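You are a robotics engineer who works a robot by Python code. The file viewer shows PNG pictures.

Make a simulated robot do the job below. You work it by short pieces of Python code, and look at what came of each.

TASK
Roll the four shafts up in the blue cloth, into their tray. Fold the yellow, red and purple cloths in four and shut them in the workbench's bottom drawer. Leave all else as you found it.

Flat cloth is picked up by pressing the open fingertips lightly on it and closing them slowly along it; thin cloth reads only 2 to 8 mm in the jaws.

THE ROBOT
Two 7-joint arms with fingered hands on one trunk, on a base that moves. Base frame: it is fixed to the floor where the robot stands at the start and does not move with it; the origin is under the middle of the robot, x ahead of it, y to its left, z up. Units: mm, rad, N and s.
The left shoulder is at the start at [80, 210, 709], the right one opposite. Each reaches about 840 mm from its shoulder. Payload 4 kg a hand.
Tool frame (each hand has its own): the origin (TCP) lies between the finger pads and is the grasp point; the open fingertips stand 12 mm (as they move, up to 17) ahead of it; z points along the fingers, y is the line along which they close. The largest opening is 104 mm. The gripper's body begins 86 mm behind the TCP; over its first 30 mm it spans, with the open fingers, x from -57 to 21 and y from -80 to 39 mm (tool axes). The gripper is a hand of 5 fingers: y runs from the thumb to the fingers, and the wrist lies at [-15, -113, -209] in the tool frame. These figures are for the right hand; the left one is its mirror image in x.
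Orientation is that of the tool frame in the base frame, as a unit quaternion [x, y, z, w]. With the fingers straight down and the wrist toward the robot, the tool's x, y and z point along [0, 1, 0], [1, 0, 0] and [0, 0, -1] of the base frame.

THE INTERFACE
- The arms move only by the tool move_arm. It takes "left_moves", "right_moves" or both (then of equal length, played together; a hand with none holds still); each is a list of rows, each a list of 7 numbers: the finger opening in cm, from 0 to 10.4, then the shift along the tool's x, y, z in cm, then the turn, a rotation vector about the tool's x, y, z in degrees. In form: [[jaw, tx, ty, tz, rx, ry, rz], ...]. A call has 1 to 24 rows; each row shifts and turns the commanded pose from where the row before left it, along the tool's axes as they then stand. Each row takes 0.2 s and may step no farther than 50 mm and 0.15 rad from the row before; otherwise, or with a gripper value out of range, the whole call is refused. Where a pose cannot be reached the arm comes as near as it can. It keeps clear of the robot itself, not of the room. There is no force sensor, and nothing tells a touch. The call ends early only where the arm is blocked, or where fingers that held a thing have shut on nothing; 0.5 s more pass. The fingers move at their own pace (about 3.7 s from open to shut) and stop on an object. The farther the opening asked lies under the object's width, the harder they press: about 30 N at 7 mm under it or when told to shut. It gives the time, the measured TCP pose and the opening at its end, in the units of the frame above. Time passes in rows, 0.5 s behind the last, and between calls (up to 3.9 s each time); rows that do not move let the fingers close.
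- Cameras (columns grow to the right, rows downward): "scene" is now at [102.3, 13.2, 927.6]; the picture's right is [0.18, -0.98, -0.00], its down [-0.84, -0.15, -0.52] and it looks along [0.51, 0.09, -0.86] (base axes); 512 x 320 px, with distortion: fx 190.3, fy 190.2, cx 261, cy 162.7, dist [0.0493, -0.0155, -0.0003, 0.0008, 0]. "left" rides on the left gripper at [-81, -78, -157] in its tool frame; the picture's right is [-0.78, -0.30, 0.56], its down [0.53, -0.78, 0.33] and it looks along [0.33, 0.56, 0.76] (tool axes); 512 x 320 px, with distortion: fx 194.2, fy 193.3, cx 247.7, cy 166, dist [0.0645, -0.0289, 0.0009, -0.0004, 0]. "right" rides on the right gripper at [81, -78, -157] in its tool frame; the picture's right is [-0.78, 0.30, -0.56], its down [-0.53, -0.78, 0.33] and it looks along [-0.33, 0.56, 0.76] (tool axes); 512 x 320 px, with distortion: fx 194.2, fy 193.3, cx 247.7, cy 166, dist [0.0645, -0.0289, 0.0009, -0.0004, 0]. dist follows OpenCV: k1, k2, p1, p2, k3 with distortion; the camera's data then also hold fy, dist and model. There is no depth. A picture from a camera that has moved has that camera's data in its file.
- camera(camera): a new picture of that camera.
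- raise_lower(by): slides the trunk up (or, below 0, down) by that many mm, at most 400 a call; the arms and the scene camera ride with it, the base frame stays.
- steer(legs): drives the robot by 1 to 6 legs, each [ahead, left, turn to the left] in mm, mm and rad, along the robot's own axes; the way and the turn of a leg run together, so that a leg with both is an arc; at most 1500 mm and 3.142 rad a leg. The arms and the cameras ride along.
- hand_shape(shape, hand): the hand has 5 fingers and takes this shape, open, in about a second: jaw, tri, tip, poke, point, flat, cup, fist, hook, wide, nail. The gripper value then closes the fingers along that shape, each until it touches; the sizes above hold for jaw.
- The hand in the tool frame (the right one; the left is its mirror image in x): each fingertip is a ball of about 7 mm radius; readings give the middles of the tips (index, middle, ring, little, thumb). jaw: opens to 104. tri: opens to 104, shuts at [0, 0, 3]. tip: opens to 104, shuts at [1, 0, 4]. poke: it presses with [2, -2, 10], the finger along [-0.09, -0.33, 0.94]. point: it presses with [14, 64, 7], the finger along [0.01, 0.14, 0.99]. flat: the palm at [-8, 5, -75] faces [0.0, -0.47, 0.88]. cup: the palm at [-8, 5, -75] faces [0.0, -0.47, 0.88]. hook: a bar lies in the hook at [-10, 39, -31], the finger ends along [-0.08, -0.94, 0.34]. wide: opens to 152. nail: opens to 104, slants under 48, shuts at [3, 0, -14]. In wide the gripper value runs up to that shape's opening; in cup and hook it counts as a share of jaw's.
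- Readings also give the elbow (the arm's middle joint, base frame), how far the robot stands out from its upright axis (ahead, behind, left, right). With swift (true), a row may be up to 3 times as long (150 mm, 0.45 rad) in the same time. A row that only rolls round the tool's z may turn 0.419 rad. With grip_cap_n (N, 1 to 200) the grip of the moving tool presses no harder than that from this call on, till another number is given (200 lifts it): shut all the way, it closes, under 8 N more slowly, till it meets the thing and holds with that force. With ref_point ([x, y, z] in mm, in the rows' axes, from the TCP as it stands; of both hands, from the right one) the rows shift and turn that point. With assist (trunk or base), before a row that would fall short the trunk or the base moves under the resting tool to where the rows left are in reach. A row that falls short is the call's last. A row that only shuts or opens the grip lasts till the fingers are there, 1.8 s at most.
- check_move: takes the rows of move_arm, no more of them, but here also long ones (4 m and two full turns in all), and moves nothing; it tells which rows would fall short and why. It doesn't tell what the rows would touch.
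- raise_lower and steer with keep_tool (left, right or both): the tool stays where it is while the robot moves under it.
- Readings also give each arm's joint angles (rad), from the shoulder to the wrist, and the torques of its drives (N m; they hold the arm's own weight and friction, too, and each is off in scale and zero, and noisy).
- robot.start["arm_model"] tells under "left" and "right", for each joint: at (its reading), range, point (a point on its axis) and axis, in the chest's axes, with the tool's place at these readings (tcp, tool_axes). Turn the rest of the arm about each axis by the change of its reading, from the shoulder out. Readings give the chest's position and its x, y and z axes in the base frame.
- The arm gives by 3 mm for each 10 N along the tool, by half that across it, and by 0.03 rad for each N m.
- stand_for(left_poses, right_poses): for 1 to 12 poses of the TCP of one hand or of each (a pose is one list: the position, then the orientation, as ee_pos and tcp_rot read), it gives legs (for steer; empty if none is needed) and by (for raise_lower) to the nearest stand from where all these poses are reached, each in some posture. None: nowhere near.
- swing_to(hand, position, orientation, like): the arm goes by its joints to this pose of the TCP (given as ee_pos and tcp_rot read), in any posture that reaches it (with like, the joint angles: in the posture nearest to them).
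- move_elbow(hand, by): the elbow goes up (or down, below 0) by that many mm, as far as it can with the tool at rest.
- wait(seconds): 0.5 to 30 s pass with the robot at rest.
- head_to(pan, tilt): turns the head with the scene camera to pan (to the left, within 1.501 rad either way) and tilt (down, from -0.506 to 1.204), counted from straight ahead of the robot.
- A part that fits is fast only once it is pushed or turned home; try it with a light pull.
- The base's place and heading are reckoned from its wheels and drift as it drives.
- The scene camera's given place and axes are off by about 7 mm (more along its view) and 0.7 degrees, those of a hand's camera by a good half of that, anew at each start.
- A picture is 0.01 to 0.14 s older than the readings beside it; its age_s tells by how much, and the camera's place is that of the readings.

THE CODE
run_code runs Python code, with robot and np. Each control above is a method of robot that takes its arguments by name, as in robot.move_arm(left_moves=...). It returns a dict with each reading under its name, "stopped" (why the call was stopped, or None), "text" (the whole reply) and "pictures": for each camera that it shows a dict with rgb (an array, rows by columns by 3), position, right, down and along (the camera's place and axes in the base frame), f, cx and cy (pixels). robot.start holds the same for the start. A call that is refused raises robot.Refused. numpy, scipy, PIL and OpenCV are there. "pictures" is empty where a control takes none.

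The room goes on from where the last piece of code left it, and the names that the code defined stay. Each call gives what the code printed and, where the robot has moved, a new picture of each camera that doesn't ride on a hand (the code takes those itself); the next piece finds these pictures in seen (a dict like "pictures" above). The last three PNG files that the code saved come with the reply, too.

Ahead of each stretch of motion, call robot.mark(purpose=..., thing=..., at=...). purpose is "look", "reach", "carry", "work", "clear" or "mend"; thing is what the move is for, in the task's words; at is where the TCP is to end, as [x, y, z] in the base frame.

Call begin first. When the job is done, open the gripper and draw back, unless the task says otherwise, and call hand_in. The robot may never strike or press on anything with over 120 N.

Request:
begin()

```text
The code runs in /workdir/runs/start0.
t: 0.0
left_ee_pos: [355.3, 238.0, 403.2]
left_tcp_rot: [0.707, 0.708, -0.001, 0.001]
left_gripper_width: 103.7
left_shape: jaw
left_fingertips: [[-6.1, 58.2, 2.8], [10.4, 58.4, 3.9], [28.0, 60.4, -0.5], [42.9, 57.5, -19.3], [-0.4, -59.4, 1.6]]
left_joint angles: [0.052, -0.133, 0.195, 2.358, 0.169, -1.592, -0.176]
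left_joint torques: [-0.55, 3.32, 0.22, 6.86, 0.13, 0.59, 0.11]
left_elbow: [21.0, 203.0, 414.0]
right_ee_pos: [404.2, -138.4, 390.9]
right_tcp_rot: [0.707, 0.707, -0.001, -0.001]
right_gripper_width: 103.7
right_shape: jaw
right_fingertips: [[6.0, 59.2, 2.9], [-11.0, 59.3, 4.5], [-28.1, 58.7, 0.3], [-42.9, 56.8, -19.8], [-0.2, -58.1, 1.6]]
right_joint angles: [-0.108, 0.023, -0.157, 2.176, -0.155, -1.569, 0.215]
right_joint torques: [-0.19, 4.36, 0.05, 5.04, -0.17, 0.86, 0.0]
right_elbow: [67.0, -215.0, 408.0]
trunk travel left (down, up): [-84.0, 756.0]
robot x, y, heading: [0.2, -1.7, -0.001]
stands out: [480.0, 270.0, 300.0, 280.0]
chest position: [0.9, 0.1, 708.6]
chest axes: [[1.0, 0.0, -0.0013], [0.0, 1.0, -0.0002], [0.0013, 0.0002, 1.0]]
head pan, tilt: [0.182, 1.025]
at 0 s; pictures: scene
```

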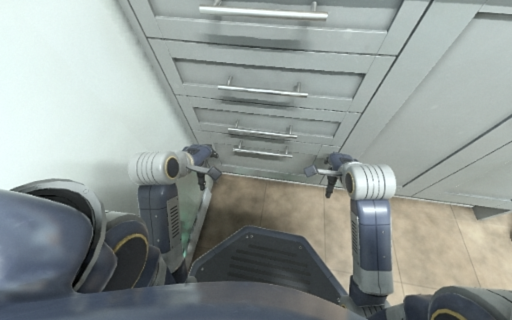

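```python
for k,v in robot.start.items():
    if k=='pictures':
        for c,p in v.items():
            print(c,{a:(b if a!='rgb' else b.shape) for a,b in p.items()})
    else: print(k, v)
print([x for x in dir(robot) if not x.startswith('_')])
```

```text
stopped None
text t: 0.0
left_ee_pos: [355.3, 238.0, 403.2]
left_tcp_rot: [0.707, 0.708, -0.001, 0.001]
left_gripper_width: 103.7
left_shape: jaw
left_fingertips: [[-6.1, 58.2, 2.8], [10.4, 58.4, 3.9], [28.0, 60.4, -0.5], [42.9, 57.5, -19.3], [-0.4, -59.4, 1.6]]
left_joint angles: [0.052, -0.133, 0.195, 2.358, 0.169, -1.592, -0.176]
left_joint torques: [-0.55, 3.32, 0.22, 6.86, 0.13, 0.59, 0.11]
left_elbow: [21.0, 203.0, 414.0]
right_ee_pos: [404.2, -138.4, 390.9]
right_tcp_rot: [0.707, 0.707, -0.001, -0.001]
right_gripper_width: 103.7
right_shape: jaw
right_fingertips: [[6.0, 59.2, 2.9], [-11.0, 59.3, 4.5], [-28.1, 58.7, 0.3], [-42.9, 56.8, -19.8], [-0.2, -58.1, 1.6]]
right_joint angles: [-0.108, 0.023, -0.157, 2.176, -0.155, -1.569, 0.215]
right_joint torques: [-0.19, 4.36, 0.05, 5.04, -0.17, 0.86, 0.0]
right_elbow: [67.0, -215.0, 408.0]
trunk travel left (down, up): [-84.0, 756.0]
robot x, y, heading: [0.2, -1.7, -0.001]
stands out: [480.0, 270.0, 300.0, 280.0]
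chest position: [0.9, 0.1, 708.6]
chest axes: [[1.0, 0.0, -0.0013], [0.0, 1.0, -0.0002], [0.0013, 0.0002, 1.0]]
head pan, tilt: [0.182, 1.025]
t 0.0
left_ee_pos [355.3, 238.0, 403.2]
left_tcp_rot [0.707, 0.708, -0.001, 0.001]
left_gripper_width 103.7
left_shape jaw
left_fingertips [[-6.1, 58.2, 2.8], [10.4, 58.4, 3.9], [28.0, 60.4, -0.5], [42.9, 57.5, -19.3], [-0.4, -59.4, 1.6]]
left_joint angles [0.052, -0.133, 0.195, 2.358, 0.169, -1.592, -0.176]
left_joint torques [-0.55, 3.32, 0.22, 6.86, 0.13, 0.59, 0.11]
left_elbow [21.0, 203.0, 414.0]
right_ee_pos [404.2, -138.4, 390.9]
right_tcp_rot [0.707, 0.707, -0.001, -0.001]
right_gripper_width 103.7
right_shape jaw
right_fingertips [[6.0, 59.2, 2.9], [-11.0, 59.3, 4.5], [-28.1, 58.7, 0.3], [-42.9, 56.8, -19.8], [-0.2, -58.1, 1.6]]
right_joint angles [-0.108, 0.023, -0.157, 2.176, -0.155, -1.569, 0.215]
right_joint torques [-0.19, 4.36, 0.05, 5.04, -0.17, 0.86, 0.0]
right_elbow [67.0, -215.0, 408.0]
trunk travel left (down, up) [-84.0, 756.0]
robot x, y, heading [0.2, -1.7, -0.001]
stands out [480.0, 270.0, 300.0, 280.0]
chest position [0.9, 0.1, 708.6]
chest axes [[1.0, 0.0, -0.0013], [0.0, 1.0, -0.0002], [0.0013, 0.0002, 1.0]]
head pan, tilt [0.182, 1.025]
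scene {'position': array([102.3,  13.2, 927.6]), 'right': array([ 1.799e-01, -9.837e-01, -1.000e-04]), 'down': array([-0.8413, -0.1538, -0.5182]), 'along': array([ 0.5098,  0.0933, -0.8552]), 'f': 190.3, 'cx': 261.0, 'cy': 162.7, 'fy': 190.2, 'dist': array([ 0.0493, -0.0155, -0.0003,  0.0008,  0.    ]), 'model': 'radial', 'age_s': 0.049, 'rgb': (320, 512, 3)}
right {'position': array([325.6, -57.3, 547.8]), 'right': array([ 0.2969, -0.7764,  0.5559]), 'down': array([-0.777 , -0.5349, -0.3321]), 'along': array([ 0.5551, -0.3333, -0.7621]), 'f': 194.2, 'cx': 247.7, 'cy': 166.0, 'fy': 193.3, 'dist': array([ 0.0645, -0.0289,  0.0009, -0.0004,  0.    ]), 'model': 'radial', 'age_s': 0.025, 'rgb': (320, 512, 3)}
left {'position': array([277.3, 158. , 560.3]), 'right': array([-0.2943, -0.7775, -0.5558]), 'down': array([-0.7782,  0.5325, -0.333 ]), 'along': array([ 0.5549,  0.3345, -0.7617]), 'f': 194.2, 'cx': 247.7, 'cy': 166.0, 'fy': 193.3, 'dist': array([ 0.0645, -0.0289,  0.0009, -0.0004,  0.    ]), 'model': 'radial', 'age_s': 0.029, 'rgb': (320, 512, 3)}
arm_model {'left': {'at': [0.05323, -0.1323, 0.1953, 2.35724, 0.16895, -1.59261, -0.1768], 'range': [[-1.8675, 1.8675], [-1.15192, 2.16421], [-2.56563, 2.56563], [0.03491, 2.56563], [-2.86234, 2.86234], [-2.00713, 2.00713], [-3.00197, 3.00197]], 'point': [[79.0, 209.9, 70.2], [79.1, 209.9, 0.2], [67.4, 209.3, -89.0], [20.7, 202.9, -294.6], [83.0, 216.6, -220.1], [240.3, 253.0, -95.4], [282.6, 253.0, -151.2]], 'axis': [[-0.0013, -0.0002, 1.0], [0.0531, -0.9986, -0.0001], [0.1306, 0.0068, 0.9914], [0.2442, -0.9694, -0.0255], [-0.7711, -0.1782, -0.6112], [0.1419, -0.984, 0.1079], [-0.6037, 0.0003, 0.7972]], 'slides': [False, False, False, False, False, False, False], 'tcp': [354.3, 237.8, -304.4], 'tool_axes': [[-0.0017, 1.0, -0.0017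], [1.0, 0.0017, 0.0024], [0.0024, -0.0017, -1.0]]}, 'right': {'at': [-0.10769, 0.02199, -0.15691, 2.17643, -0.15533, -1.5694, 0.21537], 'range': [[-1.8675, 1.8675], [-1.15192, 2.16421], [-2.56563, 2.56563], [0.03491, 2.56563], [-2.86234, 2.86234], [-2.00713, 2.00713], [-3.00197, 3.00197]], 'point': [[79.0, -210.1, 70.2], [79.1, -210.1, 0.2], [81.2, -209.9, -89.8], [66.7, -214.6, -300.2], [130.3, -197.1, -227.6], [289.4, -153.6, -107.6], [331.6, -153.6, -163.5]], 'axis': [[0.0013, 0.0002, -1.0], [0.1074, -0.9942, 0.0], [0.0231, 0.0025, -0.9997], [0.2614, -0.9652, 0.0036], [0.7802, 0.2135, 0.588], [0.1703, -0.977, 0.1287], [0.603, 0.0, -0.7978]], 'slides': [False, False, False, False, False, False, False], 'tcp': [403.2, -138.6, -316.7], 'tool_axes': [[0.0002, 1.0, 0.0001], [1.0, -0.0002, 0.0014], [0.0014, 0.0001, -1.0]]}}
['Refused', 'start']
at 0 s; pictures: none, as the robot has not moved
```

```python
import cv2, numpy as np
from PIL import Image
from scipy.spatial.transform import Rotation as Rot
np.set_printoptions(precision=3, suppress=True, linewidth=160)
def cam(c):
    r=robot.camera(camera=c)
    return r['pictures'][c]
def save(p,name,scale=2,crop=None):
    im=Image.fromarray(p['rgb'] if isinstance(p,dict) else p)
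    if crop: im=im.crop(crop)
    im=im.resize((int(im.width*scale),int(im.height*scale)),Image.BICUBIC)
    im.save(name)
def Kof(p): return np.array([[p['f'],0,p['cx']],[0,p.get('fy',p['f']),p['cy']],[0,0,1.]])
def ray(p,u,v):
    xy=cv2.undistortPointsIter(np.array([[[u,v]]],float),Kof(p),np.array(p['dist'],float),None,None,(3,100,1e-9))[0,0]
    d=xy[0]*np.array(p['right'])+xy[1]*np.array(p['down'])+np.array(p['along'])
    return d/np.linalg.norm(d)
def hit(p,u,v,z=None,x=None,y=None):
    d=ray(p,u,v);o=np.array(p['position'],float)
    ax,val=(2,z) if z is not None else ((0,x) if x is not None else (1,y))
    return o+d*(val-o[ax])/d[ax]
def proj(p,P):
    P=np.atleast_2d(np.array(P,float))-np.array(p['position'])
    Rm=np.array([p['right'],p['down'],p['along']])
    Pc=P@Rm.T
    uv,_=cv2.projectPoints(Pc,np.zeros(3),np.zeros(3),Kof(p),np.array(p['dist'],float))
    return uv[:,0]
def tri(obs):
    A=np.zeros((3,3));b=np.zeros(3)
    for p,u,v in obs:
        d=ray(p,u,v);M=np.eye(3)-np.outer(d,d);A+=M;b+=M@np.array(p['position'])
    X=np.linalg.solve(A,b)
    res=[np.linalg.norm(np.cross(X-np.array(p['position']),ray(p,u,v))) for p,u,v in obs]
    return X,np.round(res,1)
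S0=cam('scene');L0=cam('left');R0=cam('right')
save(S0,'s.png');save(L0,'l.png');save(R0,'r.png')
```

```text
at 0 s; pictures: s.png, l.png, r.png
```

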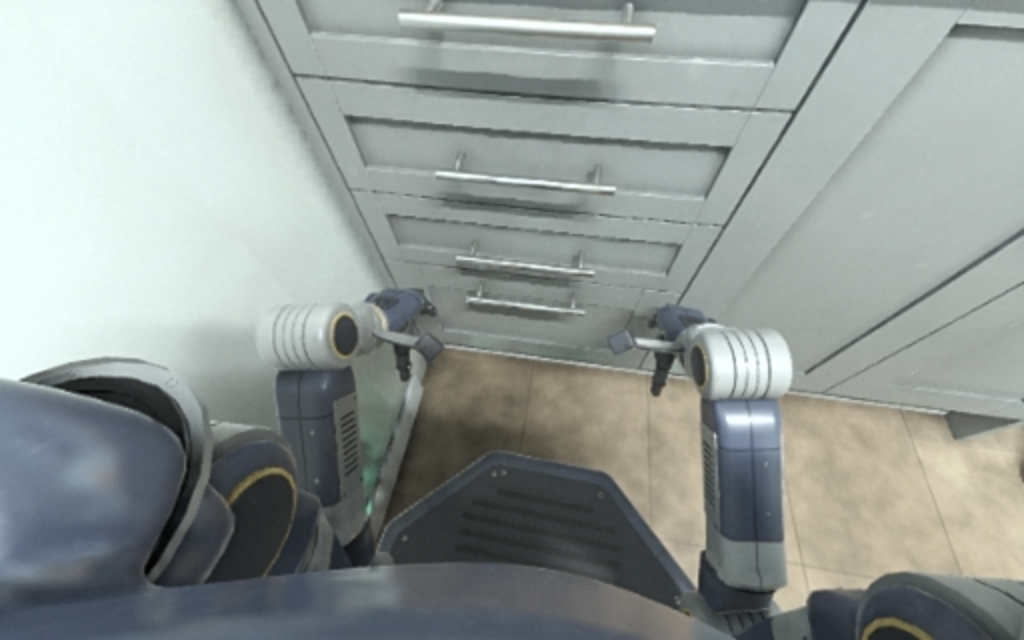

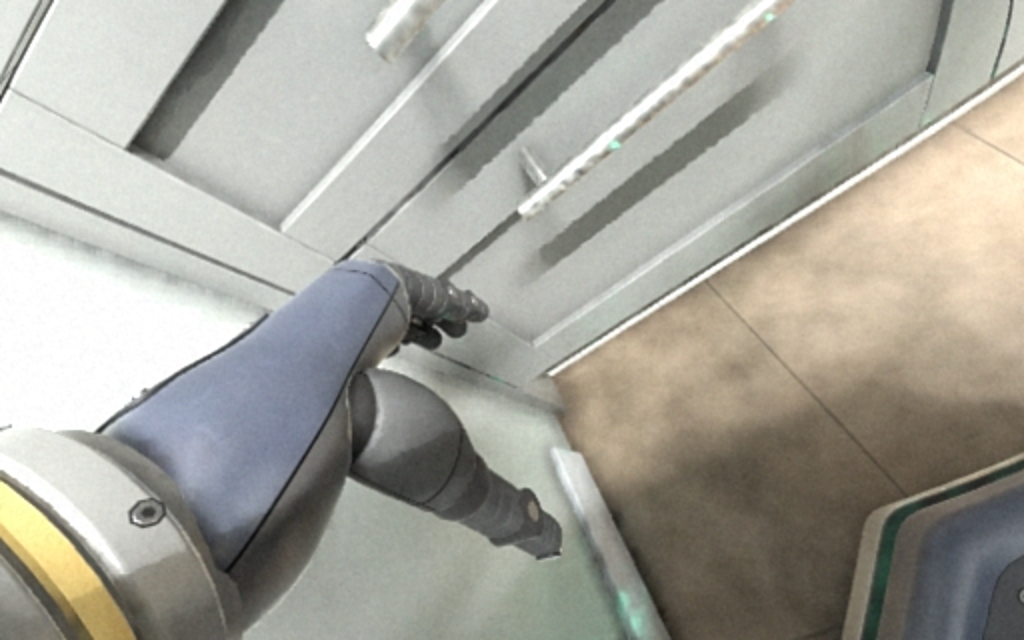

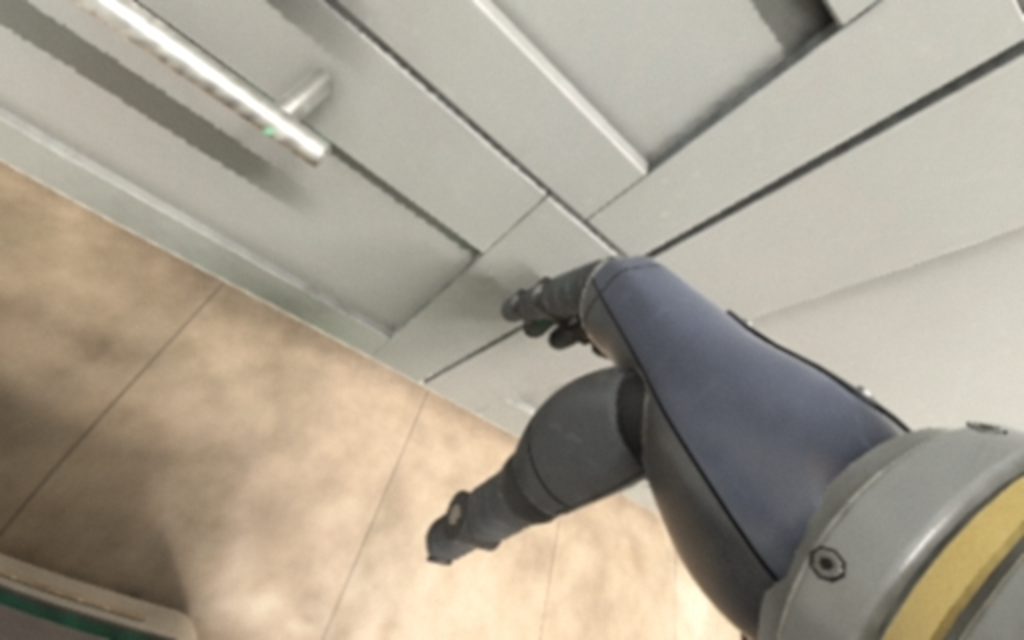

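```python
robot.mark(purpose="look", thing="workbench top", at=[404,-138,391])
r=robot.head_to(pan=-0.3,tilt=0.15)
print(r['text'])
S1=cam('scene');save(S1,'s.png')
print(S1['position'],S1['along'])
```

```text
t: 1.6
left_ee_pos: [355.3, 238.0, 403.2]
left_tcp_rot: [0.707, 0.708, -0.001, 0.001]
left_gripper_width: 103.7
left_shape: jaw
left_fingertips: [[-6.1, 58.2, 2.8], [10.4, 58.4, 3.9], [28.0, 60.4, -0.5], [42.9, 57.5, -19.3], [-0.4, -59.4, 1.6]]
left_joint angles: [0.052, -0.133, 0.195, 2.358, 0.169, -1.592, -0.176]
left_joint torques: [-0.54, 3.35, 0.31, 6.87, 0.12, 0.59, 0.12]
left_elbow: [21.0, 203.0, 414.0]
right_ee_pos: [404.2, -138.4, 390.9]
right_tcp_rot: [0.707, 0.707, -0.001, -0.001]
right_gripper_width: 103.7
right_shape: jaw
right_fingertips: [[6.0, 59.2, 2.9], [-11.0, 59.3, 4.5], [-28.1, 58.7, 0.3], [-42.9, 56.8, -19.8], [-0.2, -58.1, 1.6]]
right_joint angles: [-0.108, 0.023, -0.157, 2.176, -0.155, -1.569, 0.215]
right_joint torques: [-0.31, 4.56, -0.09, 5.02, -0.14, 0.84, 0.0]
right_elbow: [67.0, -215.0, 408.0]
trunk travel left (down, up): [-84.0, 756.0]
robot x, y, heading: [0.2, -1.7, -0.001]
stands out: [480.0, 270.0, 300.0, 280.0]
chest position: [0.9, 0.1, 708.6]
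chest axes: [[1.0, 0.0, -0.0013], [0.0, 1.0, -0.0001], [0.0013, 0.0001, 1.0]]
head pan, tilt: [-0.302, 0.15]
[ 127.5  -29.8 1008.5] [ 0.944 -0.294 -0.15 ]
at 2 s; pictures: scene, s.png
```

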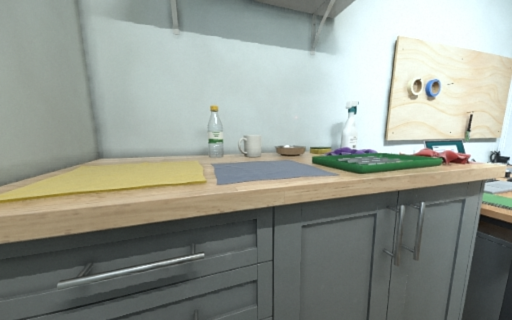

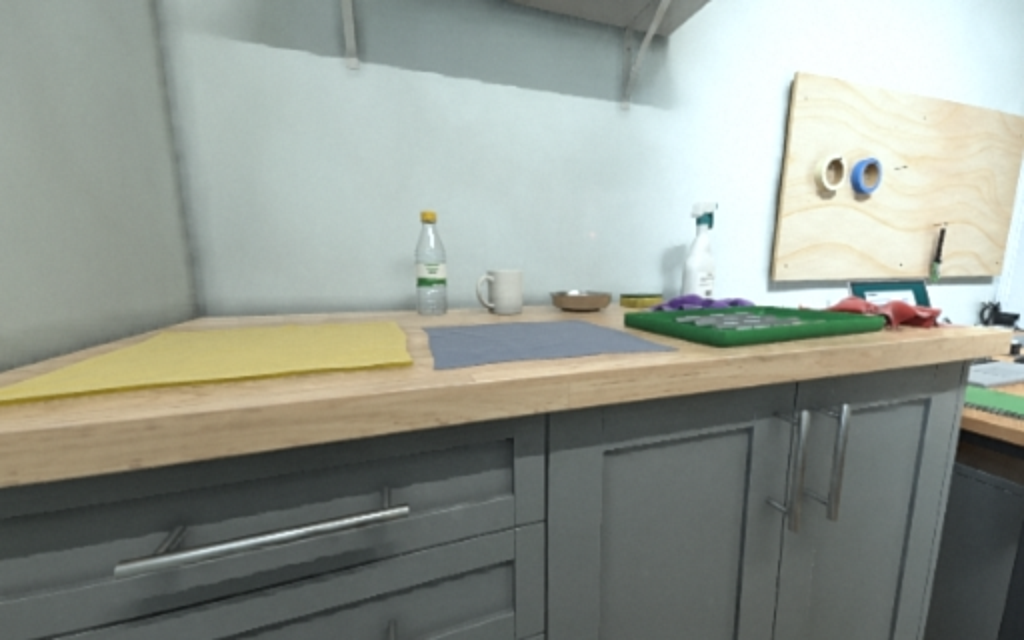

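```python
# top handle ends in S0 and S1
print('top L',tri([(S0,399/2,19/2),(S1,115/2,570/2)]))
print('top R',tri([(S0,655/2,33/2),(S1,409/2,511/2)]))
print('bottom L',tri([(S0,467/2,299/2),(L0,521/2,212/2)]))
print('bottom R',tri([(S0,585/2,313/2),(R0,322/2,157/2)]))
print('corner between d1/d2 right',tri([(S0,793/2,113/2),(S1,546/2,520/2)]))
print('corner d3/d4 right',tri([(S0,680/2,293/2),(R0,625/2,258/2)]))
print('bottom corner L',tri([(S0,440/2,345/2),(L0,548/2,375/2)]))
print('3rd L',tri([(S0,457/2,260/2),(L0,378/2,48/2)]))
```

```text
top L (array([487.322, 193.791, 771.925]), array([0.7, 0.7]))
top R (array([476.063, -26.546, 781.7  ]), array([0.6, 0.6]))
bottom L (array([460.078, 180.546, 392.224]), array([6.6, 6.6]))
bottom R (array([437.829, -23.752, 426.717]), array([2.9, 2.9]))
corner between d1/d2 right (array([ 531.317, -185.596,  700.978]), array([0.9, 0.9]))
corner d3/d4 right (array([ 502.893, -167.478,  432.778]), array([1.8, 1.8]))
bottom corner L (array([ 1331.216,   866.609, -1596.389]), array([4.8, 4.8]))
3rd L (array([444.95 , 177.329, 508.014]), array([6.4, 6.4]))
at 2 s; pictures: none, as the robot has not moved
```

```python
for x in (490,505,520):
    print(x,'top edge',hit(S1,0,425/2,x=x),hit(S1,500/2,377/2,x=x),hit(S1,1010/2,331/2,x=x),'low edge',hit(S1,0,487/2,x=x),hit(S1,547/2,412/2,x=x),hit(S1,1008/2,353/2,x=x))
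for z in (920,930):
  for n,(u,v) in dict(yFL=(0,403),yFR=(412,364),yBR=(393,322),yBL=(170,330),bFL=(435,369),bFR=(678,349),bBR=(578,322),bBL=(424,329),tF=(720,347),tR=(884,330),red=(900,325),bottle=(431,315)).items():
    print(z,n,hit(S1,u/2,v/2,z=z))
```

```text
490 top edge [490.    243.908 896.652] [ 490.    -119.403  898.962] [ 490.    -953.534  905.123] low edge [490.    251.043 850.502] [ 490.    -170.589  856.087] [ 490.    -959.515  868.986]
505 top edge [505.    255.234 892.024] [ 505.    -123.111  894.429] [ 505.    -991.757  900.845] low edge [505.    262.664 843.965] [ 505.    -176.415  849.78 ] [ 505.    -997.986  863.213]
520 top edge [520.    266.56  887.396] [ 520.    -126.819  889.897] [  520.    -1029.981   896.568] low edge [520.    274.286 837.427] [ 520.    -182.24   843.474] [  520.    -1036.457   857.441]
920 yFL [462.109 220.612 920.   ]
920 yFR [485.935 -34.913 920.   ]
920 yBR [779.48  -12.437 920.   ]
920 yBL [785.048 277.848 920.   ]
920 bFL [461.583 -53.675 920.   ]
920 bFR [ 468.776 -314.417  920.   ]
920 bBR [ 690.915 -301.397  920.   ]
920 bBL [691.14  -56.498 920.   ]
920 tF [ 464.402 -366.015  920.   ]
920 tR [ 493.001 -670.924  920.   ]
920 red [ 518.012 -747.458  920.   ]
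920 bottle [856.491 -77.979 920.   ]
930 yFL [424.3   192.316 930.   ]
930 yFR [445.434 -34.335 930.   ]
930 yBR [705.81  -14.399 930.   ]
930 yBL [710.748 243.086 930.   ]
930 bFL [423.834 -50.977 930.   ]
930 bFR [ 430.214 -282.257  930.   ]
930 bBR [ 627.252 -270.708  930.   ]
930 bBL [627.451 -53.481 930.   ]
930 tF [ 426.334 -328.025  930.   ]
930 tR [ 451.701 -598.481  930.   ]
930 red [ 473.886 -666.366  930.   ]
930 bottle [774.119 -72.535 930.   ]
at 2 s; pictures: none, as the robot has not moved
```

```python
robot.mark(purpose="reach", thing="blue cloth on the workbench", at=[355,-138,1000])
r=robot.move_arm(right_moves=[[10.4,0,-2.5,0,0,0,0],[10.4,0,-2.5,0,0,0,0]])
print(r['right_ee_pos'],r['stands out'],r['stopped'], list(r['pictures']))
r=robot.raise_lower(by=400)
print(r['right_ee_pos'],r['stopped'])
S2=cam('scene');save(S2,'s2.png')
r=robot.raise_lower(by=220)
print(r['text'])
r=robot.head_to(pan=-0.45,tilt=0.75)
S3=cam('scene');save(S3,'s3.png')
```

```text
[354.3, -138.1, 390.9] [430.0, 270.0, 300.0, 280.0] None []
[354.5, -138.8, 790.5] None
t: 10.9
left_ee_pos: [356.5, 238.3, 1022.1]
left_tcp_rot: [0.706, 0.708, -0.001, 0.0]
left_gripper_width: 103.7
left_shape: jaw
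left_fingertips: [[-6.1, 58.2, 2.8], [10.4, 58.4, 3.9], [28.0, 60.4, -0.5], [42.9, 57.5, -19.3], [-0.4, -59.4, 1.6]]
left_joint angles: [0.054, -0.133, 0.195, 2.353, 0.169, -1.59, -0.178]
left_joint torques: [-0.54, 3.8, 0.39, 7.26, 0.09, 0.51, 0.1]
left_elbow: [21.0, 203.0, 1034.0]
right_ee_pos: [355.2, -138.8, 1010.5]
right_tcp_rot: [0.707, 0.707, -0.001, -0.001]
right_gripper_width: 103.7
right_shape: jaw
right_fingertips: [[6.0, 59.2, 2.9], [-11.0, 59.3, 4.5], [-28.1, 58.7, 0.3], [-42.9, 56.8, -19.8], [-0.2, -58.1, 1.6]]
right_joint angles: [-0.131, -0.161, -0.188, 2.325, -0.213, -1.545, 0.244]
right_joint torques: [-0.45, 2.7, -0.15, 5.52, -0.19, 0.74, 0.01]
right_elbow: [14.0, -223.0, 1036.0]
trunk travel left (down, up): [-704.0, 136.0]
robot x, y, heading: [0.2, -1.7, -0.001]
stands out: [430.0, 270.0, 300.0, 280.0]
chest position: [1.6, 0.1, 1328.5]
chest axes: [[1.0, 0.0, -0.0012], [0.0, 1.0, -0.0001], [0.0012, 0.0001, 1.0]]
head pan, tilt: [-0.302, 0.15]
at 12 s; pictures: scene, s2.png, s3.png
```

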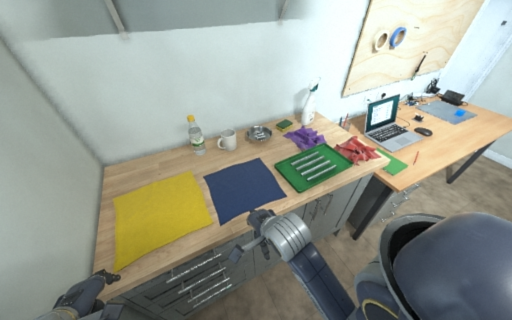

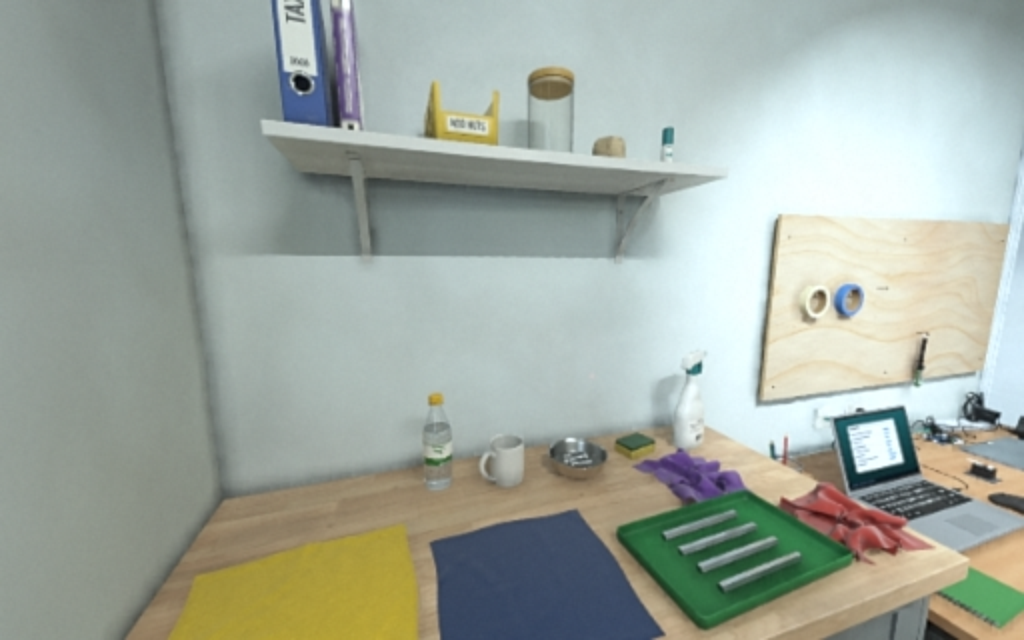

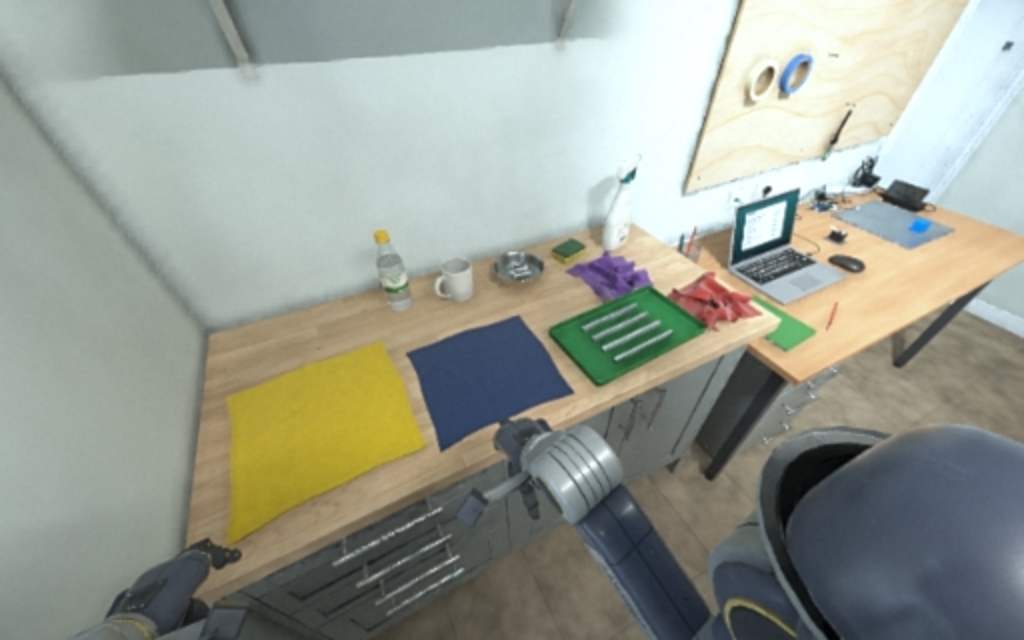

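```python
pts=dict(
 yBR=[(S1,393,322),(S2,405,525),(S3,383,343)],
 yBL=[(S2,195,576),(S3,226,397)],
 bBL=[(S1,424,329),(S2,431,543),(S3,407,353)],
 bBR=[(S1,578,322),(S2,578,510),(S3,520,316)],
 bFR=[(S1,678,349),(S2,665,635),(S3,574,393)],
 bFL=[(S1,435,369),(S3,441,451)],
 yFR=[(S1,412,364),(S3,426,446)],
 cornerBL=[(S1,195,317),(S2,222,499),(S3,209,332)],
 cornerFR=[(S1,1012,330),(S2,968,559),(S3,780,320)],
 cap=[(S1,429,212),(S2,436,396),(S3,381,234)])
for n,o in pts.items(): print(n,*tri([(p,u/2,v/2) for p,u,v in o]))
def ortho(p,z,x0,x1,y0,y1,s=1.0,grid=50,draw=True):
    # image up = +x, image left = +y
    xs=np.arange(x1,x0,-1/s);ys=np.arange(y1,y0,-1/s)
    Y,X=np.meshgrid(ys,xs)
    P=np.stack([X,Y,np.full_like(X,z)],-1).reshape(-1,3)-np.array(p['position'])
    Pc=P@np.array([p['right'],p['down'],p['along']]).T
    ok=Pc[:,2]>1
    a=Pc[:,0]/np.maximum(Pc[:,2],1);b=Pc[:,1]/np.maximum(Pc[:,2],1);r2=a*a+b*b
    k1,k2,p1,p2,k3=p['dist'];rad=1+k1*r2+k2*r2*r2
    u=(a*rad+2*p1*a*b+p2*(r2+2*a*a))*p['f']+p['cx'];v=(b*rad+p1*(r2+2*b*b)+2*p2*a*b)*p.get('fy',p['f'])+p['cy']
    bad=(~ok)|(r2>3.2);u[bad]=-10;v[bad]=-10
    im=cv2.remap(np.ascontiguousarray(p['rgb']),u.reshape(X.shape).astype(np.float32),v.reshape(X.shape).astype(np.float32),cv2.INTER_CUBIC)
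    if draw:
        ov=im.copy()
        for x in range(int(np.ceil(x0/grid)*grid),int(x1)+1,grid):
            r_=int(round((x1-x)*s));cv2.line(ov,(0,r_),(im.shape[1],r_),(255,255,255),1)
        for y in range(int(np.ceil(y0/grid)*grid),int(y1)+1,grid):
            c=int(round((y1-y)*s));cv2.line(ov,(c,0),(c,im.shape[0]),(255,255,255),1)
        im=cv2.addWeighted(ov,0.3,im,0.7,0)
        for x in range(int(np.ceil(x0/grid)*grid),int(x1)+1,grid):
            r_=int(round((x1-x)*s));cv2.putText(im,str(x),(2,r_-2),0,0.4,(255,0,255),1)
        for y in range(int(np.ceil(y0/grid)*grid),int(y1)+1,grid):
            c=int(round((y1-y)*s));cv2.putText(im,str(y),(c+1,11),0,0.36,(255,0,255),1)
    return im
Image.fromarray(ortho(S3,900,400,1150,-1100,400,0.9)).save('o.png')
Image.fromarray(ortho(S2,900,400,1150,-1100,400,0.9)).save('o2.png')
```

```text
yBR [838.596 -14.816 913.053] [4.1 4.6 4.3]
yBL [780.645 283.903 944.813] [0.1 0.1]
bBL [786.736 -61.132 905.583] [0.6 2.7 2.2]
bBR [ 793.768 -357.456  904.348] [5.9 4.1 5.2]
bFR [ 513.078 -353.934  908.463] [2.  1.6 2.5]
bFL [504.711 -58.423 908.524] [1.7 1.7]
yFR [525.903 -36.569 910.114] [1.1 1.1]
cornerBL [1061.142  357.996  908.23 ] [6.3 3.2 5.1]
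cornerFR [ 484.538 -944.551  908.086] [0.1 1.  1.1]
cap [ 965.377  -89.573 1121.768] [0.9 3.  2.2]
at 12 s; pictures: o.png, o2.png
```

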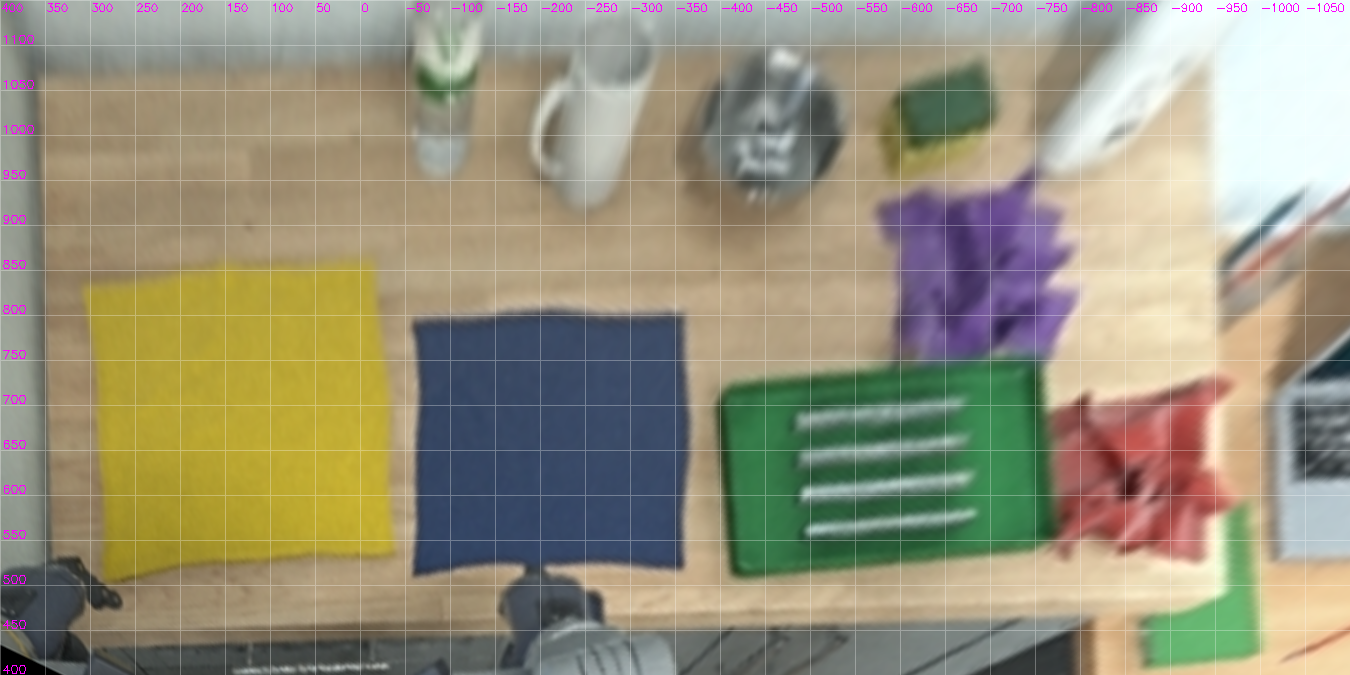

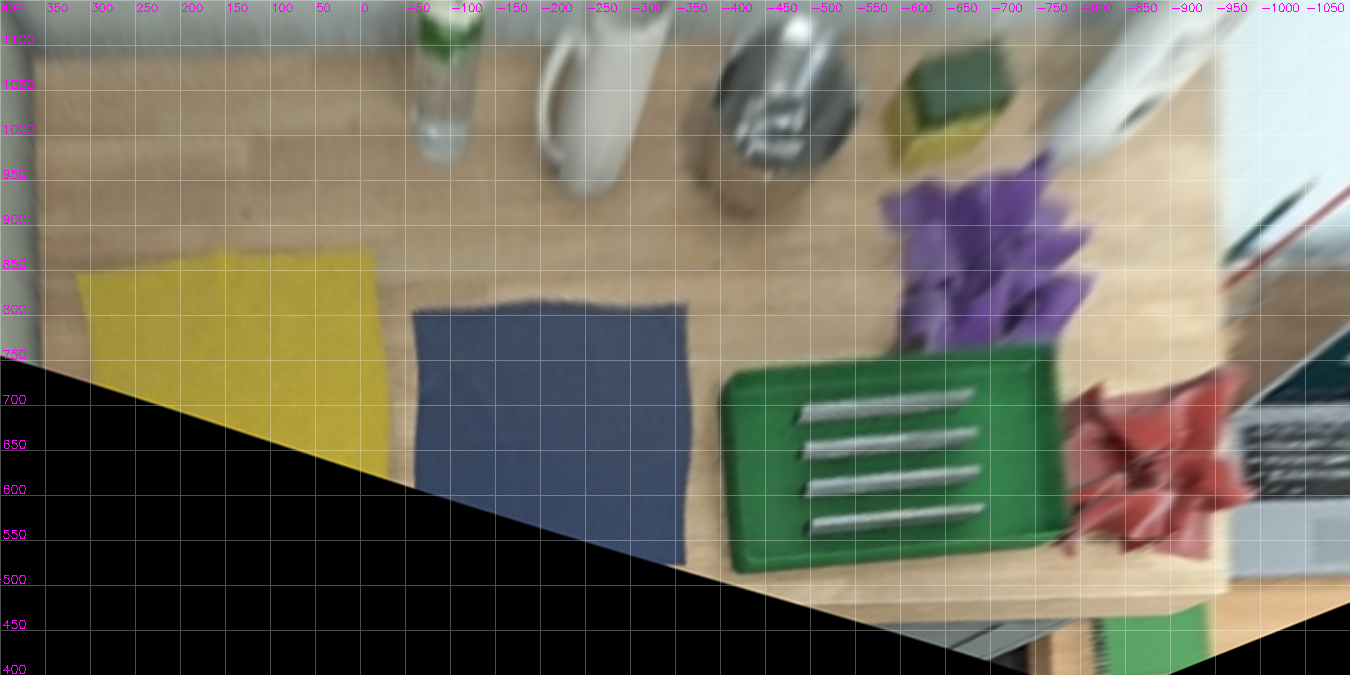

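```python
print('base corner',tri([(S0,490/2,453/2),(L0,870/2,515/2)]), tri([(S0,605/2,472/2),(R0,190/2,615/2)]))
for z in (150,200,250,300): print(z,hit(S0,490/2,453/2,z=z),hit(S0,605/2,472/2,z=z))
lib = r'''
import cv2, numpy as np, pickle, os
from PIL import Image
from scipy.spatial.transform import Rotation as Rot, Slerp
from scipy.optimize import least_squares
from scipy.interpolate import CubicSpline, PchipInterpolator
AM=robot.start['arm_model']
RD=np.array([[0,1,0],[1,0,0],[0,0,-1.]]).T
def Rz(a): return Rot.from_euler('z',a,degrees=True).as_matrix()
def Ry(a): return Rot.from_euler('y',a,degrees=True).as_matrix()
def Rx(a): return Rot.from_euler('x',a,degrees=True).as_matrix()
def ori(yaw=0,pitch=0,roll=0):
    # fingers down, wrist to robot; pitch>0: top of the hand leans ahead (fingers point back); roll>0: top leans to -y ; yaw about z
    return Rz(yaw)@Ry(pitch)@Rx(roll)@RD
def fk_chest(h,q,full=False):
    m=AM[h];R=np.eye(3);t=np.zeros(3);pts=[];axs=[]
    for i in range(7):
        a=np.array(m['axis'][i]);a=a/np.linalg.norm(a);p=np.array(m['point'][i])
        pts.append(R@p+t);axs.append(R@a)
        Ri=Rot.from_rotvec(a*(q[i]-m['at'][i])).as_matrix()
        t=R@(p-Ri@p)+t;R=R@Ri
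    P=R@np.array(m['tcp'])+t;Rt=R@np.array(m['tool_axes']).T
    return (P,Rt,np.array(pts),np.array(axs)) if full else (P,Rt)
ST={}
CMD={}
JAW={'left':10.4,'right':10.4}
def upd(r):
    for k,v in r.items():
        if k not in('pictures','text'): ST[k]=v
    return r
def meas(h): return np.array(ST[h+'_ee_pos'],float),Rot.from_quat(ST[h+'_tcp_rot']).as_matrix()
def sync(h=None):
    for k in ([h] if h else ['left','right']): CMD[k]=meas(k)
def chest(): return np.array(ST['chest position'],float),np.array(ST['chest axes'],float).T
def ik(h,P,R,q0=None,ch=None):
    c,Rc=ch or chest();Pc=Rc.T@(np.array(P)-c);Rr=Rc.T@R
    q=np.array(ST[h+'_joint angles'] if q0 is None else q0,float);rg=np.array(AM[h]['range'])
    lo,hi=rg[:,0]+0.03,rg[:,1]-0.03
    for it in range(80):
        p,Rt,pts,axs=fk_chest(h,q,True)
        e=np.r_[(Pc-p)/300,Rot.from_matrix(Rr@Rt.T).as_rotvec()]
        if np.linalg.norm(e)<2e-4:break
        J=np.vstack([np.cross(axs,p-pts).T/300,axs.T])
        for _ in range(3):
            dq=J.T@np.linalg.solve(J@J.T+1e-3*np.eye(6),e)
            blk=((q>=hi-1e-6)&(dq>0))|((q<=lo+1e-6)&(dq<0))
            if not blk.any():break
            J=J.copy();J[:,blk]=0
        q=np.clip(q+dq*min(1,0.3/max(1e-9,np.abs(dq).max())),lo,hi)
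    return q,np.linalg.norm(e[:3])*300,np.linalg.norm(e[3:]),(pts@Rc.T+c)
def rows_from(h,poses,start=None):
    p,R=start or CMD[h];rows=[]
    for P,Rn,j in poses:
        t=R.T@(np.array(P)-p)/10;rv=Rot.from_matrix(R.T@Rn).as_rotvec(degrees=True)
        rows.append([float(j)]+[float(x) for x in t]+[float(x) for x in rv]);p,R=np.array(P,float),Rn
    return rows
def dense(h,wps,start=None,smooth=25):
    # wps: list of (P,R or None,jaw or None); polyline with rounded corners
    p,R=start[:2] if start else CMD[h];j=start[2] if start and len(start)>2 else JAW[h]
    Ps=[np.array(p,float)];Rs=[R];Js=[j]
    for w in wps:
        Ps.append(np.array(w[0],float));Rs.append(w[1] if len(w)>1 and w[1] is not None else Rs[-1]);Js.append(w[2] if len(w)>2 and w[2] is not None else Js[-1])
    return np.array(Ps),Rs,np.array(Js)
def plan(hw,step=40,rstep=0.13,n=None,ease=True,blend=0.6,starts=None):
    # hw: dict hand->waypoints (equal counts). returns dict hand->poses
    D={h:dense(h,w,(starts or {}).get(h)) for h,w in hw.items()}
    m=len(next(iter(hw.values())))
    steps=np.broadcast_to(step,(m,))
    L=np.zeros(m)
    for h,(Ps,Rs,Js) in D.items():
        for i in range(m):
            L[i]=max(L[i],np.linalg.norm(Ps[i+1]-Ps[i])/steps[i],Rot.from_matrix(Rs[i].T@Rs[i+1]).magnitude()/rstep,1e-3)
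    T=np.r_[0,np.cumsum(L)];tot=T[-1]
    ex=1.0 if ease else 0
    N=n or max(1,int(np.ceil(tot+ex)))
    if ease and N>2:
        w=np.ones(N);w[0]=w[-1]=0.5
    else: w=np.ones(N)
    ts=np.cumsum(w)/w.sum()*tot
    out={}
    for h,(Ps,Rs,Js) in D.items():
        sl=Slerp(T,Rot.from_matrix(np.array(Rs)));o=[]
        for t in ts:
            b=min(blend,t,tot-t);tt=np.clip(t+np.linspace(-1,1,9)*max(b,0),0,tot)
            P=np.array([np.interp(tt,T,Ps[:,k]).mean() for k in range(3)])
            o.append((P,sl(tt).mean().as_matrix(),float(np.interp(t,T,Js))))
        out[h]=o
    return out
def status(r=None):
    s='t=%.1f '%ST['t']
    for h in('left','right'):
        p,R=meas(h);s+='| %s %s w=%.1f'%(h[0].upper(),np.round(p,1),ST[h+'_gripper_width'])
        if h in CMD: s+=' err %s %.1fdeg '%(np.round(p-CMD[h][0],1),np.degrees(Rot.from_matrix(CMD[h][1].T@R).magnitude()))
    if r is not None and r.get('stopped'): s+=' STOPPED: '+str(r['stopped'])
    print(s)
def execute(pl,**kw):
    N=len(next(iter(pl.values())));k=int(np.ceil(N/24));sz=int(np.ceil(N/k))
    for i in range(0,N,sz):
        a={h+'_moves':rows_from(h,o[i:i+sz]) for h,o in pl.items()}
        r=upd(robot.move_arm(**a,**kw))
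        for h,o in pl.items():
            last=o[i:i+sz][-1];CMD[h]=(np.array(last[0],float),last[1]);JAW[h]=last[2]
        status(r)
        if r['stopped']:
            print(r['text'][:500]);
            for h in pl: sync(h)
            raise RuntimeError('stopped')
    return r
def check(pl):
    N=len(next(iter(pl.values())));st=max(1,int(np.ceil(N/24)))
    a={h+'_moves':rows_from(h,o[::-1][::st][::-1]) for h,o in pl.items()}
    r=robot.check_move(**a);print(N,'rows;',r['text'][:700]);return r
def go(step=40,rstep=0.13,n=None,ease=True,blend=0.6,kw={},**hw):
    return execute(plan(hw,step,rstep,n,ease,blend),**kw)
def grip(n=1,kw={},**hj):
    return execute({h:[(CMD[h][0],CMD[h][1],j)]*n for h,j in hj.items()},**kw)
PICS=[]
def snap(c):
    r=robot.camera(camera=c);p=dict(r['pictures'][c]);p['cam']=c;p['st']=dict(ST);p['id']=len(PICS)
    p['raw']={k:np.array(p[k],float) for k in('position','right','down','along')}
    PICS.append(p);return fix(p)
CAL={c:np.zeros(6) for c in('scene','left','right')}
def fix(p,cal=None):
    x=(cal or CAL)[p['cam']];w=p['raw'];Rm=np.array([w['right'],w['down'],w['along']]).T
    U,_,Vt=np.linalg.svd(Rm);Rm=U@Vt
    p['position']=w['position']+Rm@x[:3];Rn=Rm@Rot.from_rotvec(x[3:]).as_matrix()
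    p['right'],p['down'],p['along']=Rn.T;return p
def tips(h):
    p,R=meas(h);return np.array(ST[h+'_fingertips'])@R.T+p
'''
open('lib.py','w').write(lib);exec(lib)
upd(r);sync()
for h in('left','right'):
    P,R=fk_chest(h,ST[h+'_joint angles']);c,Rc=chest();print(Rc@P+c,meas(h)[0])
print(ori())
```

```text
base corner (array([259.978, 111.534, 151.266]), array([5.9, 5.9])) (array([ 266.215, -101.118,  178.986]), array([12.3, 12.3]))
150 [264.146 107.243 150.   ] [ 270.114 -118.152  150.   ]
200 [253.739 101.196 200.   ] [ 259.324 -109.706  200.   ]
250 [243.333  95.149 250.   ] [ 248.533 -101.26   250.   ]
300 [232.926  89.102 300.   ] [237.743 -92.814 300.   ]
[ 355.722  237.328 1023.566] [ 356.2  237.8 1022.8]
[ 354.506 -139.206 1011.468] [ 355.1 -138.8 1011.1]
[[ 0.  1.  0.]
 [ 1.  0.  0.]
 [ 0.  0. -1.]]
at 12 s; pictures: none, as the robot has not moved
```

```python
robot.mark(purpose="reach", thing="blue cloth and the four shafts", at=[455,-370,1010])
r=upd(robot.steer(legs=[[100,-230,0]]));sync();status(r);print(ST['robot x, y, heading'])
r=upd(robot.head_to(pan=-0.25,tilt=0.9));sync()
A=snap('scene');Lp=snap('left');Rp=snap('right')
save(A,'s.png');save(Lp,'l.png');save(Rp,'r.png')
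```

```text
t=14.7 | L [ 457.5    3.2 1023. ] w=103.7 err [0. 0. 0.] 0.0deg | R [ 456.4 -373.4 1010.8] w=103.7 err [0. 0. 0.] 0.0deg 
[98.5, -232.1, -0.0]
at 16 s; pictures: scene, s.png, l.png, r.png
```

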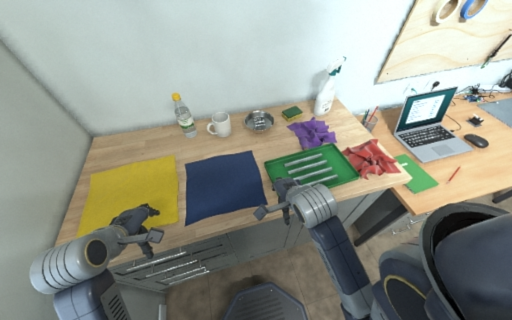

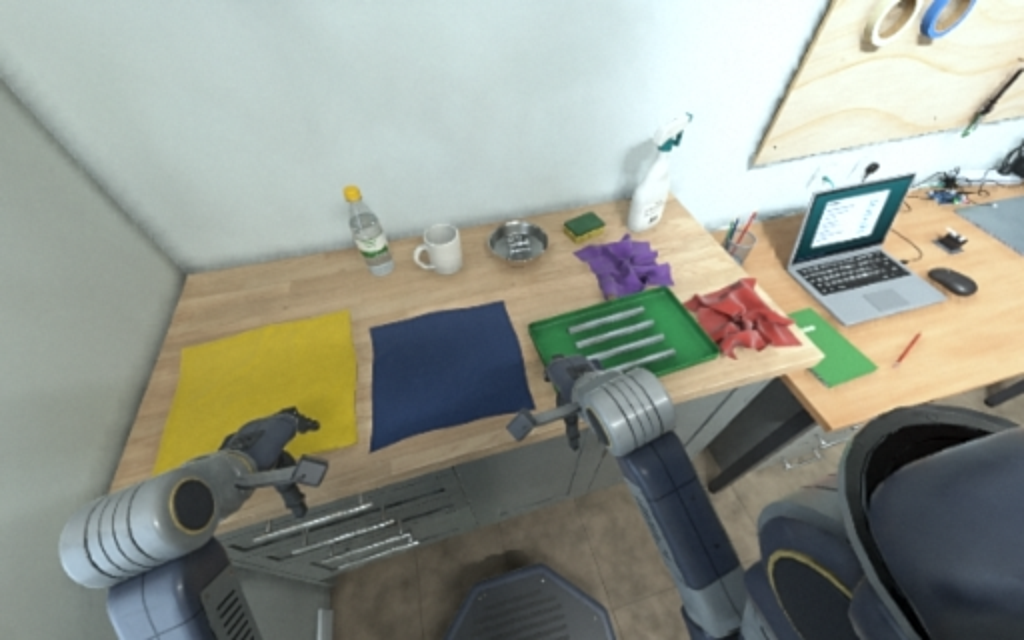

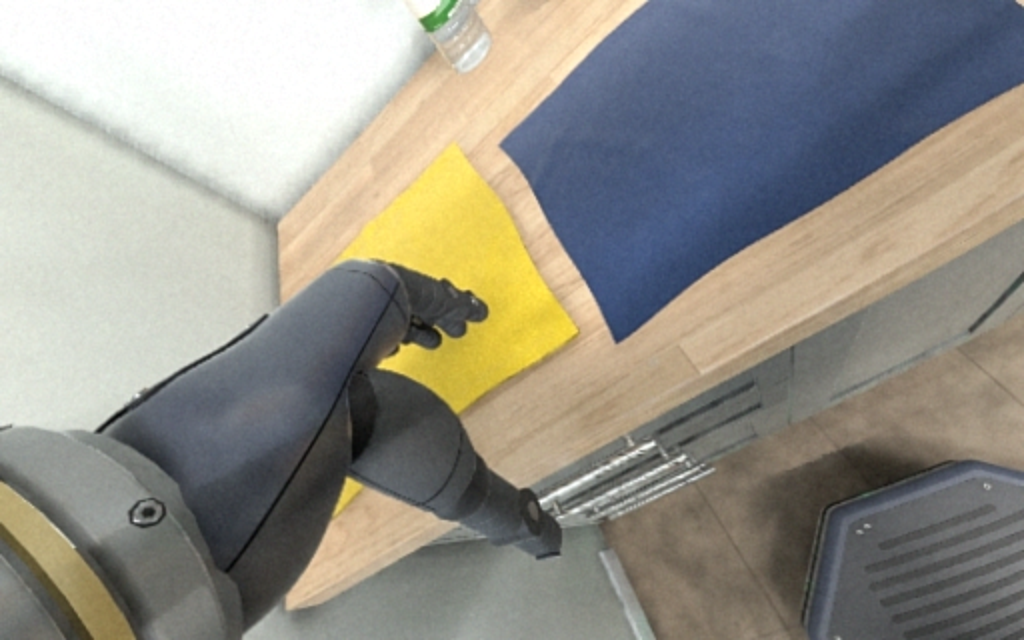

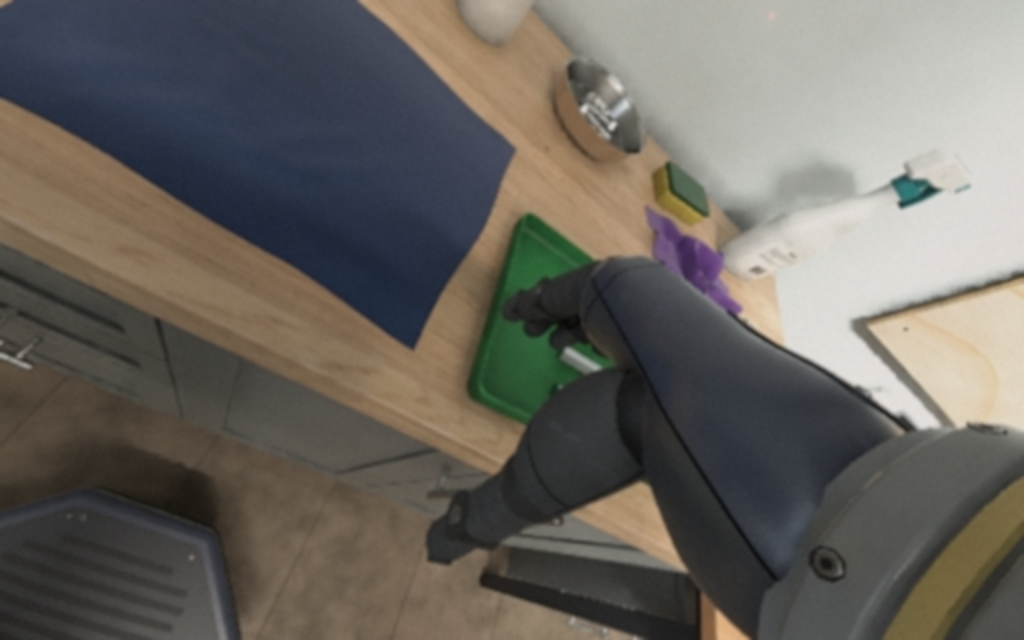

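```python
pts=dict(
 bFL=[(A,370,452),(Lp,618,344)],
 bBL=[(A,370,328),(Lp,499,146)],
 bBR=[(A,503,301),(Rp,516,150)],
 bFR=[(A,535,407),(Rp,414,350)],
 yFR=[(A,357,443),(Lp,579,332)],
 yBR=[(A,349,310),(Lp,455,143)],
 cBL=[(A,187,275),(Lp,278,223)])
for n,o in pts.items(): print(n,*tri([(p,u/2,v/2) for p,u,v in o]))
def overlay(p,P,scale=2,rad=None,col=(255,0,0),im=None):
    if im is None: im=cv2.resize(p['rgb'],None,fx=scale,fy=scale,interpolation=cv2.INTER_CUBIC)
    P=np.atleast_2d(P)
    for X,(u,v) in zip(P,proj(p,P)):
        d=np.dot(X-p['position'],p['along'])
        if d<=0: continue
        cv2.circle(im,(int(round((u+.5)*scale-.5)),int(round((v+.5)*scale-.5))),int(round((rad*p['f']/d*scale) if rad else 2)),col,1)
    return im
Image.fromarray(overlay(Lp,tips('left'),4,7)[900:1200,850:1200]).resize((700,600)).save('l.png')
Image.fromarray(np.hstack([overlay(Lp,tips('left'),4,7)[450:1200,700:1250],overlay(Rp,tips('right'),4,7)[450:1200,750:1300]])).save('l.png')
Image.fromarray(overlay(A,np.vstack([tips('left'),tips('right')]),4,7)[550:1100,400:1500]).save('s.png')
```

```text
bFL [543.826 -35.402 824.362] [0.3 0.3]
bBL [797.924 -49.184 897.751] [8.7 8.7]
bBR [ 782.908 -349.522  916.148] [4.1 4.1]
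bFR [ 578.2   -376.691  775.915] [0.7 0.7]
yFR [569.558 -11.011 830.8  ] [3.8 3.8]
yBR [852.568  -6.313 907.094] [9.2 9.2]
cBL [1022.472  339.161  928.147] [7.7 7.7]
at 16 s; pictures: l.png, s.png
```

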